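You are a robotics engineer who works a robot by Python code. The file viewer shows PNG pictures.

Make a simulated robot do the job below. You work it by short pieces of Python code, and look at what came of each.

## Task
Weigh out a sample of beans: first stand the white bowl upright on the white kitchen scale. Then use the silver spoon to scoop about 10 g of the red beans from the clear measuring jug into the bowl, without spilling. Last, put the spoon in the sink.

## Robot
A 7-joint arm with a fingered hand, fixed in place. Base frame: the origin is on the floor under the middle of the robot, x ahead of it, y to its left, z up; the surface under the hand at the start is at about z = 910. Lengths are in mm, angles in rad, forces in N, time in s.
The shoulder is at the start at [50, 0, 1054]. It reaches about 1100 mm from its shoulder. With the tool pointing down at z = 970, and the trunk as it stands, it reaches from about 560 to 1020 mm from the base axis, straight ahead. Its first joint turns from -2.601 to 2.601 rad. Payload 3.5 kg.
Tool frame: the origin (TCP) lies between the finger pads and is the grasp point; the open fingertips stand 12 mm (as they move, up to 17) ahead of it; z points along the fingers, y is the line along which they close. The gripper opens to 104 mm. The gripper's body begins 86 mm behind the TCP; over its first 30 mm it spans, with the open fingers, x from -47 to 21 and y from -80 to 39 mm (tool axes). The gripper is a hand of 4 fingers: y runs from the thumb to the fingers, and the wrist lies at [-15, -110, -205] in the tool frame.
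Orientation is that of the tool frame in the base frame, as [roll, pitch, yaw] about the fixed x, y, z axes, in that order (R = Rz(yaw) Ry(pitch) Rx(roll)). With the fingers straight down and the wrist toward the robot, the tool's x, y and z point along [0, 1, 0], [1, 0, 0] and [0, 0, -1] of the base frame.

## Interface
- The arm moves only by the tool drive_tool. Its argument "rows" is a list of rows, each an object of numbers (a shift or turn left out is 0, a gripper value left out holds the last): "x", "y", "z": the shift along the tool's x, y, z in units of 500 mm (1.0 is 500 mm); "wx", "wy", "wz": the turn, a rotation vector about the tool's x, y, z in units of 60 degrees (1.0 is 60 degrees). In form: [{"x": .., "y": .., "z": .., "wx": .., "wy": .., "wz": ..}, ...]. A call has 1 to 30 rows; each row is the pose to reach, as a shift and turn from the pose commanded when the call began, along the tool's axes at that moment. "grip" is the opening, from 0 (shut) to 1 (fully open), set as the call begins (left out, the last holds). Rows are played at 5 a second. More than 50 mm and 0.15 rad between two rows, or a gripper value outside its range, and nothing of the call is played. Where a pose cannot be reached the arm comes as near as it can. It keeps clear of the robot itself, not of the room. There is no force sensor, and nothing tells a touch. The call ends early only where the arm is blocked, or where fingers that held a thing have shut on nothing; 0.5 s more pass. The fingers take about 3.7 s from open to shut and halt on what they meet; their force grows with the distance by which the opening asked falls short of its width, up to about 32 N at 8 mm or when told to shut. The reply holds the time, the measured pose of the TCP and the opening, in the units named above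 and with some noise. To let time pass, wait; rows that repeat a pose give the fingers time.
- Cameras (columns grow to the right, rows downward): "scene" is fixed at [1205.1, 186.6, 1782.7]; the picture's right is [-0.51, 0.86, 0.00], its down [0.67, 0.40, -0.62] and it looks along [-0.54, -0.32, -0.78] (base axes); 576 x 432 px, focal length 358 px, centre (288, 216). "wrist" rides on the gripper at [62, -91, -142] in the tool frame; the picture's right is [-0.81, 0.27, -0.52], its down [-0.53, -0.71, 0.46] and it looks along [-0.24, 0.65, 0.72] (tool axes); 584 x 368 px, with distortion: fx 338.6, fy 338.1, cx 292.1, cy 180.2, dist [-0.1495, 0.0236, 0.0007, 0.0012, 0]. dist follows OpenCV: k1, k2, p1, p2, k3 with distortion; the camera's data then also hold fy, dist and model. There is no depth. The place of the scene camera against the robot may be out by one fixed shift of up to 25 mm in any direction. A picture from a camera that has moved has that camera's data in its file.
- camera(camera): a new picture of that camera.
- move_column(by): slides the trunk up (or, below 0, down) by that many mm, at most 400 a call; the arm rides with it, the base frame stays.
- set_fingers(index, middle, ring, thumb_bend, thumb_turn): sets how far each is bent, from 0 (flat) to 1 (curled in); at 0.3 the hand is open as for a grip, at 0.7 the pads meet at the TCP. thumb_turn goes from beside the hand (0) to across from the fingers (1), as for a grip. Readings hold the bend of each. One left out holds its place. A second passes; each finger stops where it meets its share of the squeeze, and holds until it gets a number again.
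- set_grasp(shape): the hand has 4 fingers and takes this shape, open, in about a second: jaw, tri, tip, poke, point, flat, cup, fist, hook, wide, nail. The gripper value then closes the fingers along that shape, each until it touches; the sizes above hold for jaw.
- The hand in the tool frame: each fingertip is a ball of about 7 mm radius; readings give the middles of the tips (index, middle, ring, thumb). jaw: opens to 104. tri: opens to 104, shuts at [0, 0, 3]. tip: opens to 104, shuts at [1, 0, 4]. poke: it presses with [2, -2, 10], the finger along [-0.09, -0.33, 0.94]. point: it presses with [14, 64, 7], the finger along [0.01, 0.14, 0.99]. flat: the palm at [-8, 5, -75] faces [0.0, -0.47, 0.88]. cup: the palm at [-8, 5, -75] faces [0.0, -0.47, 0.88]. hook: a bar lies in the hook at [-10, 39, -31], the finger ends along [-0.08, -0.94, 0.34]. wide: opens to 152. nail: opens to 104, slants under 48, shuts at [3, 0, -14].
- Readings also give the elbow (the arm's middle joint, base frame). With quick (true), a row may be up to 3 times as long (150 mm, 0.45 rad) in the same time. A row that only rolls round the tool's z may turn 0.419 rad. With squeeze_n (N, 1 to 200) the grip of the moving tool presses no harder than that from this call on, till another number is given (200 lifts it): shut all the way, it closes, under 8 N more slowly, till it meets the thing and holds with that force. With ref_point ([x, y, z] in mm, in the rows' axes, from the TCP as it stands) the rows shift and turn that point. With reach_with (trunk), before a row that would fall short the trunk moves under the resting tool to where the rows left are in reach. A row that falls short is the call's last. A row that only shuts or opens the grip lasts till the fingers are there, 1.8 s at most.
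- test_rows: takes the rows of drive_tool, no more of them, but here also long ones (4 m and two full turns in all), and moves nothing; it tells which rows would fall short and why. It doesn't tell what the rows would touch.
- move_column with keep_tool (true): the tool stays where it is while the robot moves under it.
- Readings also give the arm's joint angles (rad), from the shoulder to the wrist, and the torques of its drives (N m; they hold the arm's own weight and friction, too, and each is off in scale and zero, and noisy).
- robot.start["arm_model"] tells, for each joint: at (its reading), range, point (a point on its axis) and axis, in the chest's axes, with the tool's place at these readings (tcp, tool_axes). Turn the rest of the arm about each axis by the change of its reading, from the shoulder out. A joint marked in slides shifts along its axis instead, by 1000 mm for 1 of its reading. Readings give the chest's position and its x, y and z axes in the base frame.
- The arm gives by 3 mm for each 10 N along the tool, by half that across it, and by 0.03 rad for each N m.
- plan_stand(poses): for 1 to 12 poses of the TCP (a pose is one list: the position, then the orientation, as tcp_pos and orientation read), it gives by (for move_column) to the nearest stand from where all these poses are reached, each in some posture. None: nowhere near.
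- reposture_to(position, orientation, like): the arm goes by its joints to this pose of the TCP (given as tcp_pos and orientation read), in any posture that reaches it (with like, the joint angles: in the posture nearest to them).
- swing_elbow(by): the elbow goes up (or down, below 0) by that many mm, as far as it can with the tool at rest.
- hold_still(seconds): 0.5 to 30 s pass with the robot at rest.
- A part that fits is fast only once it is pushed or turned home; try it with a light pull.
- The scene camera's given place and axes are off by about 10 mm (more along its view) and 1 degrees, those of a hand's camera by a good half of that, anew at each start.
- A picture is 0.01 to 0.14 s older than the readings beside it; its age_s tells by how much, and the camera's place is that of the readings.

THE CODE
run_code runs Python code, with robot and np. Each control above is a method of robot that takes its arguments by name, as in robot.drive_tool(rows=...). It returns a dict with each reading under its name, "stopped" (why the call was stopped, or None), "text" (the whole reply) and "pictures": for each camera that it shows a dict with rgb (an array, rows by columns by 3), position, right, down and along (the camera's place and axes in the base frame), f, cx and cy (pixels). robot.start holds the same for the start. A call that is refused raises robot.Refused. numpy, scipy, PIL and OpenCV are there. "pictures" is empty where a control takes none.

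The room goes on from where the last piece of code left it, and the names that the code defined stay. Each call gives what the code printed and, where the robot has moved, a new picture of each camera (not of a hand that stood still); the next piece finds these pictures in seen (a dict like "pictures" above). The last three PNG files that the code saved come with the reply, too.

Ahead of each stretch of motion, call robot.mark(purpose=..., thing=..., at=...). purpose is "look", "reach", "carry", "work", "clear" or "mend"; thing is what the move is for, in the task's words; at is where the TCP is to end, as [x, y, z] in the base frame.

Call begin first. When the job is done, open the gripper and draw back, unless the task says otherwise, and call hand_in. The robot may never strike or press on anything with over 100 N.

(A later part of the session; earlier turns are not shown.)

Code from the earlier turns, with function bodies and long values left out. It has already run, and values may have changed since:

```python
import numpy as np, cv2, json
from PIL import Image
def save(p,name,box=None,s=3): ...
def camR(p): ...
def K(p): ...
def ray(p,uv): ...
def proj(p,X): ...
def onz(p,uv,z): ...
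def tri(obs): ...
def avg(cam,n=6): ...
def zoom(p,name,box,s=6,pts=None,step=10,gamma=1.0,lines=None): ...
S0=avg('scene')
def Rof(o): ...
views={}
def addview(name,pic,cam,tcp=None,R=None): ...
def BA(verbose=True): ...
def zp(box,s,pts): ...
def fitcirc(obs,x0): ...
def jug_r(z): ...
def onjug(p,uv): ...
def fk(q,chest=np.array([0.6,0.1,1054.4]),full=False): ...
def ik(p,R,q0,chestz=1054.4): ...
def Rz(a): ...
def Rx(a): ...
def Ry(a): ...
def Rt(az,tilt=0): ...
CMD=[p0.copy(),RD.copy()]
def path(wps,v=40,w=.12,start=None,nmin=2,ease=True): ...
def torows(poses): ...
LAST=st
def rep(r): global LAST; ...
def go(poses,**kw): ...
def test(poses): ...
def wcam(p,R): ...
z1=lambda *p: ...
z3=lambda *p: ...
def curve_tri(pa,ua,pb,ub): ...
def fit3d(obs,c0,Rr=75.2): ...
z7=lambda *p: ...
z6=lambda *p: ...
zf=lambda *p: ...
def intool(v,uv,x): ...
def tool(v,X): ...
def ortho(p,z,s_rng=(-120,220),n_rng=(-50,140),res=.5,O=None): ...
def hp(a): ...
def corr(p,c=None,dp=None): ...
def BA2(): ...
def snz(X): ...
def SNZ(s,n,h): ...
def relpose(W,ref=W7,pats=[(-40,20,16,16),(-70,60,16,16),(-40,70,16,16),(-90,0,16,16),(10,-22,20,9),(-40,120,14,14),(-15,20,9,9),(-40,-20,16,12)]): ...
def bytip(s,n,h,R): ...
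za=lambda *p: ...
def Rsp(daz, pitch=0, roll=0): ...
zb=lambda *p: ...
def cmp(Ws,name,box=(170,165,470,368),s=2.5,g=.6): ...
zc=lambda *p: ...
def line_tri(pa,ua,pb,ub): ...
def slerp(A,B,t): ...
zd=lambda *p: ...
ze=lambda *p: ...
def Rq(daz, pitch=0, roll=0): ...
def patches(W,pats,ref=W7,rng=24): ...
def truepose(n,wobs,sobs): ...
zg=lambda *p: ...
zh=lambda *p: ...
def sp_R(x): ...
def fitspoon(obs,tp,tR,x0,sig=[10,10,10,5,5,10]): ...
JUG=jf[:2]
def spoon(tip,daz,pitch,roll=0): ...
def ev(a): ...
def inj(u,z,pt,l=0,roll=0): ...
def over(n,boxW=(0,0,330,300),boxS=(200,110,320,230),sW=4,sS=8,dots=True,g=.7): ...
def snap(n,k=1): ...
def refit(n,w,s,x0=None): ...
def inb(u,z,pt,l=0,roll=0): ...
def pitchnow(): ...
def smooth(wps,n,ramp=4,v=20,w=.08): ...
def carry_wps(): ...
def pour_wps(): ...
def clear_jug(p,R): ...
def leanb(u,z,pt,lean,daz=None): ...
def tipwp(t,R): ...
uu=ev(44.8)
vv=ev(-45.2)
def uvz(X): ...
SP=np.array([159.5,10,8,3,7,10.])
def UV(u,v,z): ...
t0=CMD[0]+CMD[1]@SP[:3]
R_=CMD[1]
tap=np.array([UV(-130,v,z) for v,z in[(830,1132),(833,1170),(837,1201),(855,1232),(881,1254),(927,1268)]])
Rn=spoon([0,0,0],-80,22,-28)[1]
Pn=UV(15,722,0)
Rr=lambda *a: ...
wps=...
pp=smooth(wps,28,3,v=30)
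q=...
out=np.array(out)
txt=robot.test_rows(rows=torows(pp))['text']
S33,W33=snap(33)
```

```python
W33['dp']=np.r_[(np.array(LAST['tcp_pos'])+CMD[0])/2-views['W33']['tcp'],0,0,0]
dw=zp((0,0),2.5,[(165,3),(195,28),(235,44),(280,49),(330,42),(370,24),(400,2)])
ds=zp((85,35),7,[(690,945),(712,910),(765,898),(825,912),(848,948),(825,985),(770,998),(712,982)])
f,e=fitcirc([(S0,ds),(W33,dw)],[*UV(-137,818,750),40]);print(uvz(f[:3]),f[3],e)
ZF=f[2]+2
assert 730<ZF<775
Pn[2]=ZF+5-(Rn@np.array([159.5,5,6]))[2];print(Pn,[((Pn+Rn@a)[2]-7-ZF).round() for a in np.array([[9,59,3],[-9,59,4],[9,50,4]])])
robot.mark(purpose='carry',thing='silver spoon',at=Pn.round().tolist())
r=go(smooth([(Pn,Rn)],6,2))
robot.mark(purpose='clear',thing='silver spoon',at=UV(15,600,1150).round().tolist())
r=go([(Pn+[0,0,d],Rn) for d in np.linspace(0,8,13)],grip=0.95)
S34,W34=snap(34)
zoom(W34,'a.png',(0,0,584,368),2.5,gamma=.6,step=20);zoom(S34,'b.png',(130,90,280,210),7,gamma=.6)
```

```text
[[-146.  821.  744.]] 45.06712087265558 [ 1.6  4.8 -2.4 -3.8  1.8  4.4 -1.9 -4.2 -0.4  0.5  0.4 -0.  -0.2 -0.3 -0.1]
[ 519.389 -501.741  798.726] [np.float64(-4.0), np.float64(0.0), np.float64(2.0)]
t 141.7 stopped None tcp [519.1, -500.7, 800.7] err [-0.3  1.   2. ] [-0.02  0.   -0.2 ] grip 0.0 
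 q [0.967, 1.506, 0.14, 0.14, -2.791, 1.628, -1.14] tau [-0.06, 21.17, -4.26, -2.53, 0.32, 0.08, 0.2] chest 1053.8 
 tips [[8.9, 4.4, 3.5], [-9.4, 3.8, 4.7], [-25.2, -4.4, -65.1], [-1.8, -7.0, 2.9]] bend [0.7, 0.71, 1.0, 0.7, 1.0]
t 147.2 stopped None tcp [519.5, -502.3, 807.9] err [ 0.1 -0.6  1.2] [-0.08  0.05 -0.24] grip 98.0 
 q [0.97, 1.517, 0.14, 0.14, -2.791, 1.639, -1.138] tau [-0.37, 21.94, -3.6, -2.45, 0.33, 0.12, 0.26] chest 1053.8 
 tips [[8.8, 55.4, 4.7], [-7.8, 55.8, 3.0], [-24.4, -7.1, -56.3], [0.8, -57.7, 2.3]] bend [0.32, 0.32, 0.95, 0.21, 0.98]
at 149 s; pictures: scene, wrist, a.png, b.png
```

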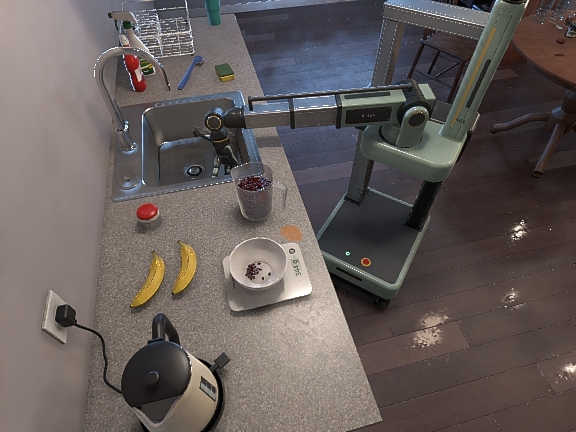

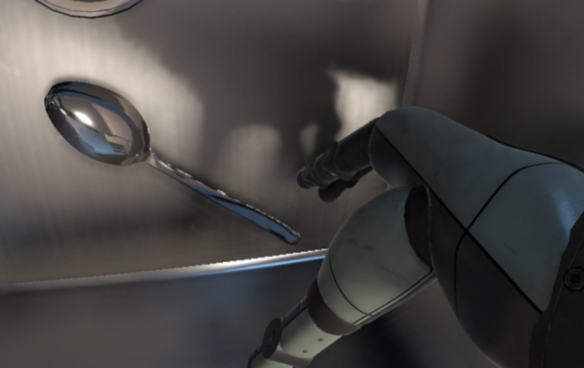

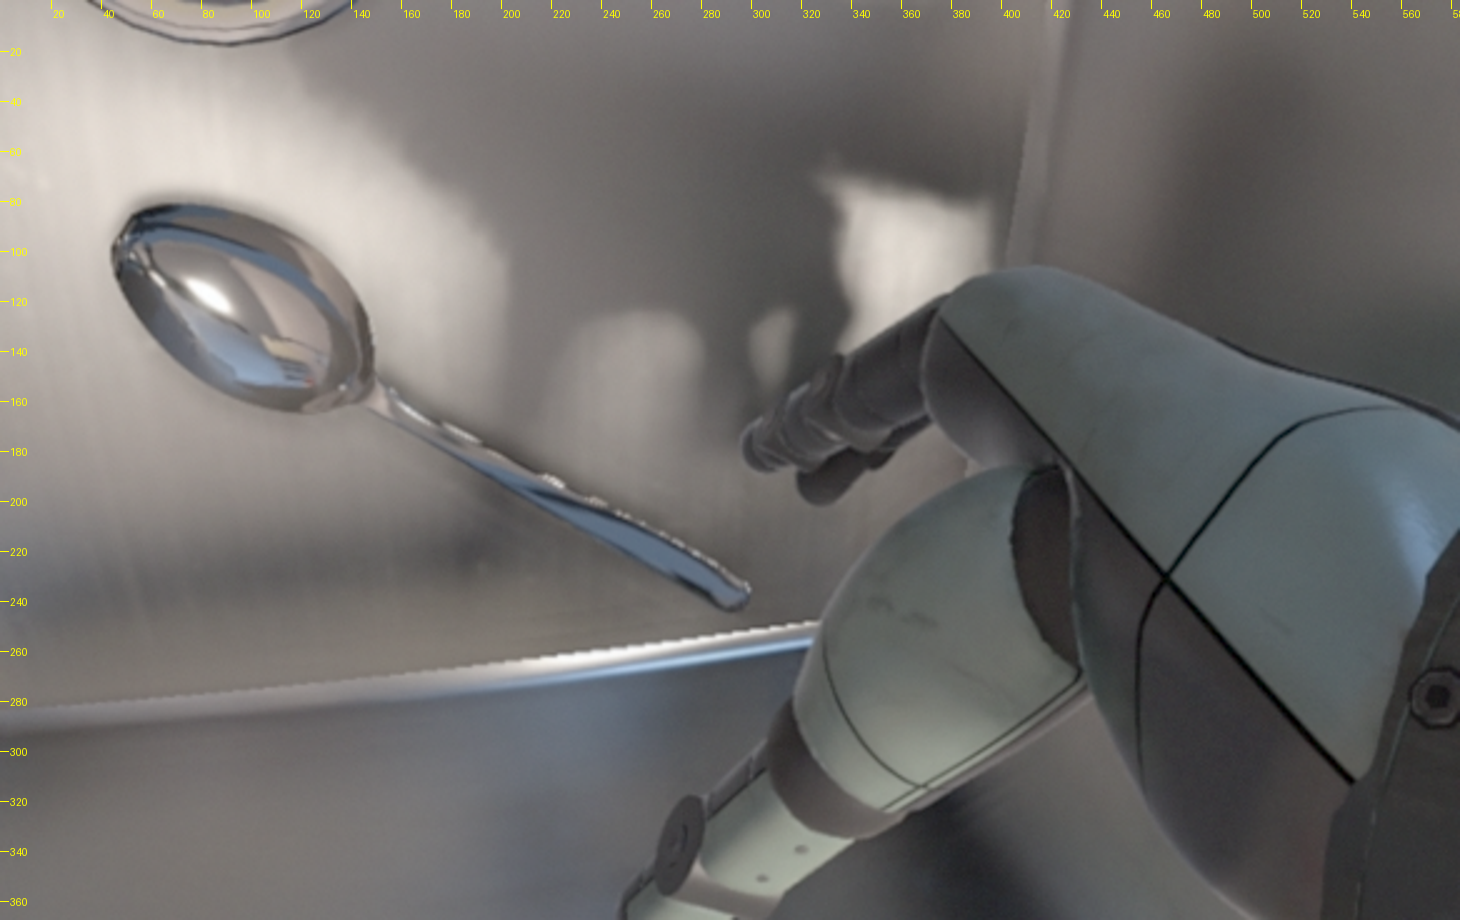

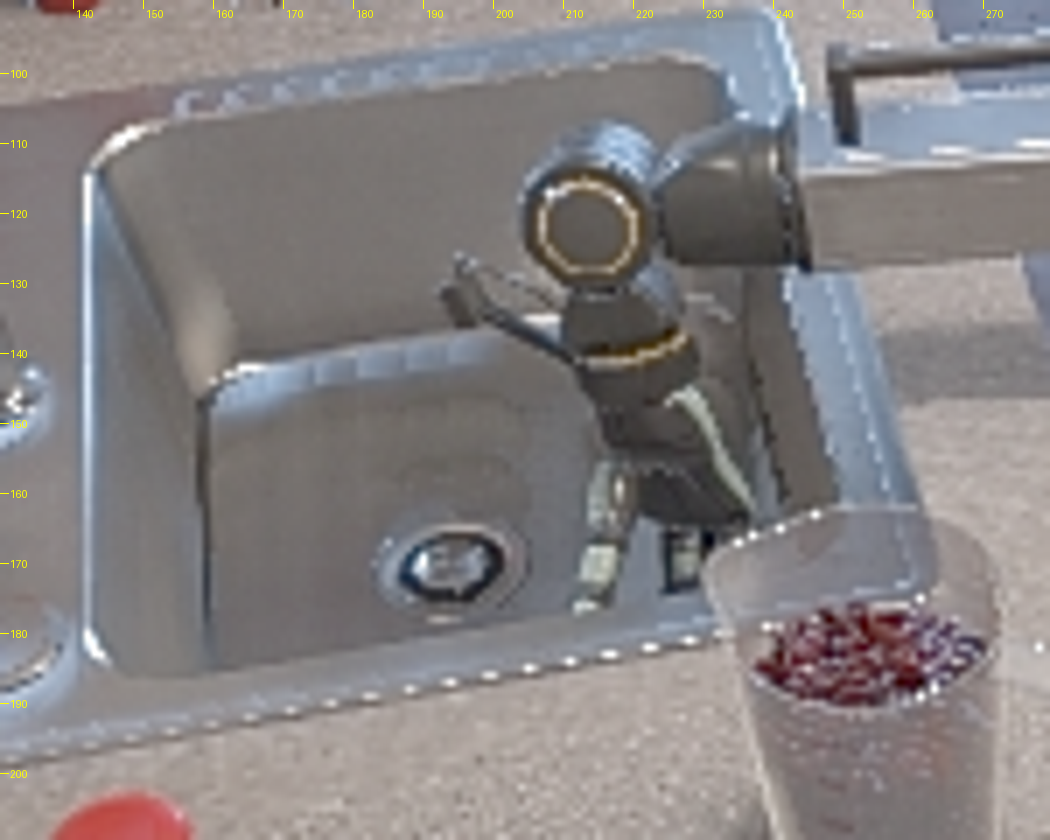

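```python
wps=[(UV(15,712,900),Rn),(UV(20,670,1005),Rr(-80,21,-17)),(UV(25,580,1070),Rr(-80,20,-8))]
pp=smooth(wps,12,2.5,v=30)
print(min(np.linalg.norm(tap-(a+b@[-15,-110,-205]),axis=1).min() for a,b in pp),min(np.linalg.norm(tap-(a+b@[69,-90,-146]),axis=1).min() for a,b in pp))
txt=robot.test_rows(rows=torows(pp))['text'];print(txt);assert txt.startswith('every')
robot.mark(purpose='clear',thing='silver spoon',at=wps[-1][0].round().tolist())
r=go(pp)
SF=avg('scene',6)
zoom(SF,'a.png',(205,150,345,320),7.5,gamma=.85)
Image.fromarray(SF['rgb']).crop((284,252,308,282)).rotate(75,Image.BICUBIC,expand=True).resize((700,620),Image.BICUBIC).save('b.png')
d=np.abs(SF['rgb'].astype(int)-S0['rgb']).max(2)
Image.fromarray(np.clip(d*4,0,255).astype(np.uint8)).resize((1152,864)).save('c.png')
```

```text
145.99489274084655 102.99643301214303
every row is in reach
fingertips at the last pose, as now bent (base frame): [[413.0, -393.0, 1016.0], [410.0, -377.0, 1018.0], [373.0, -383.0, 1099.0], [448.0, -402.0, 1122.0]]
t 156.6 stopped None tcp [425.8, -394.0, 1072.1] err [-0.6 -0.1  2.1] [-0.06  0.09  0.01] grip 98.0 
 q [1.105, 1.932, 0.063, 0.063, -2.47, 1.852, -0.977] tau [-1.54, 15.66, 15.68, 6.28, 0.58, -0.16, 0.17] chest 1053.8 
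 tips [[8.8, 55.4, 4.7], [-7.8, 55.8, 3.0], [-24.4, -7.1, -56.3], [0.8, -57.7, 2.3]] bend [0.32, 0.32, 0.95, 0.21, 0.98]
at 160 s; pictures: scene, wrist, a.png, b.png, c.png
```

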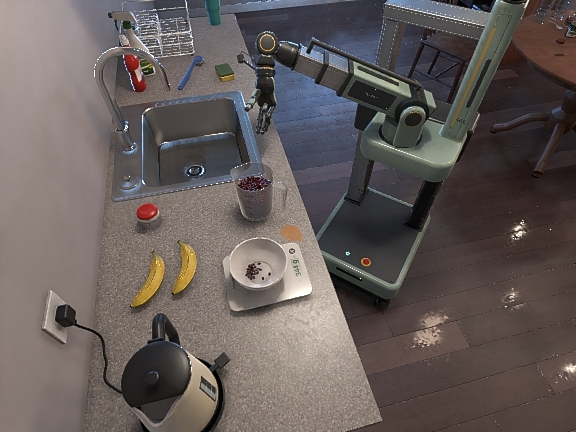

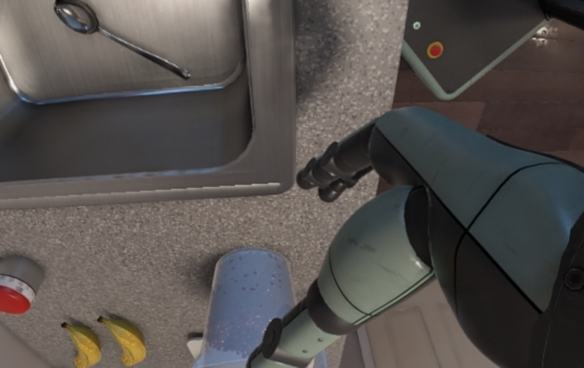

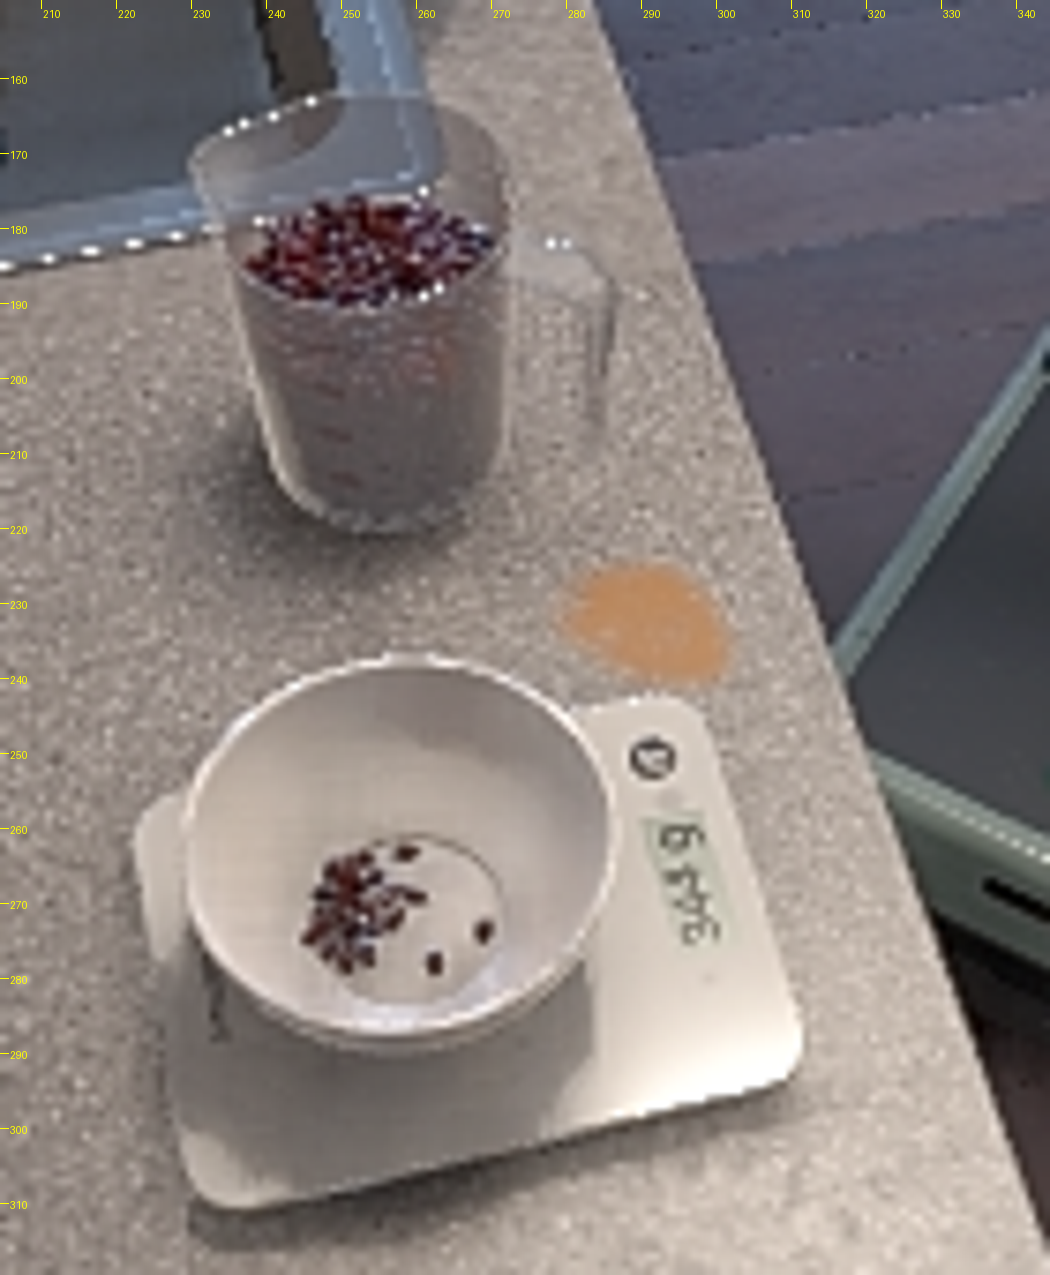

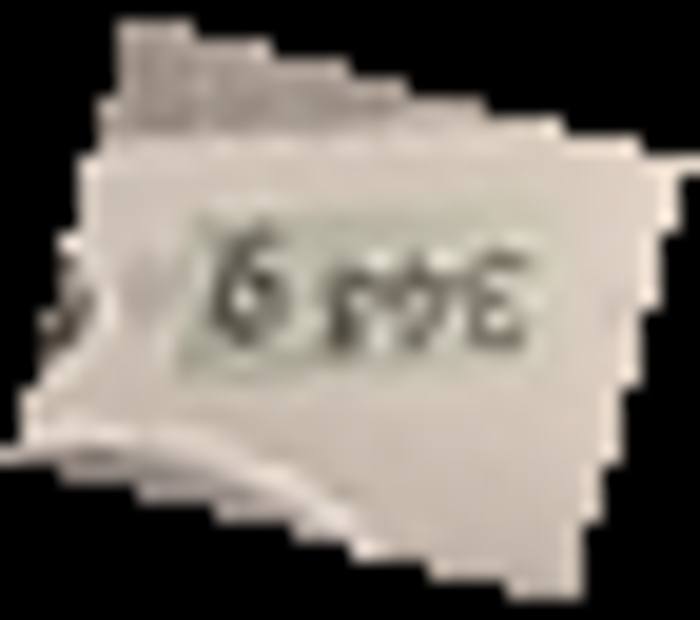

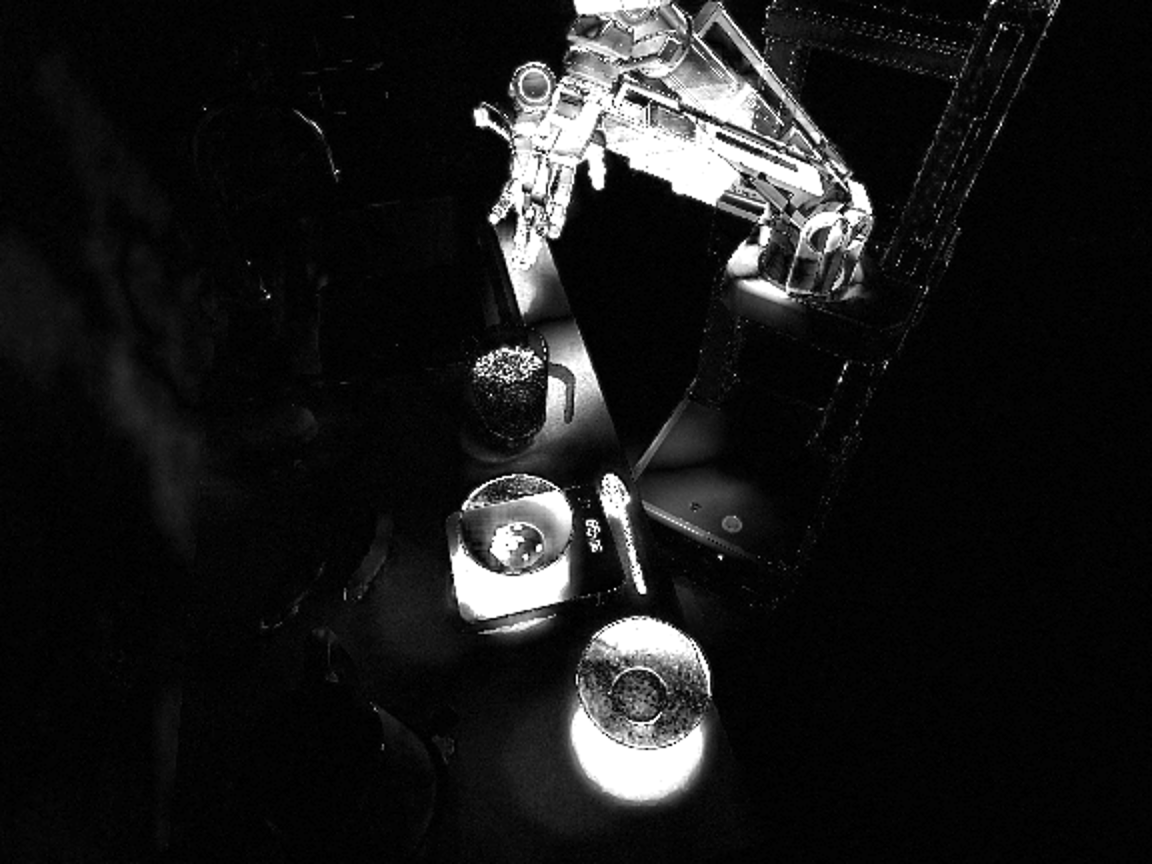

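Request:
hand_in()

```text
Handed in.
```

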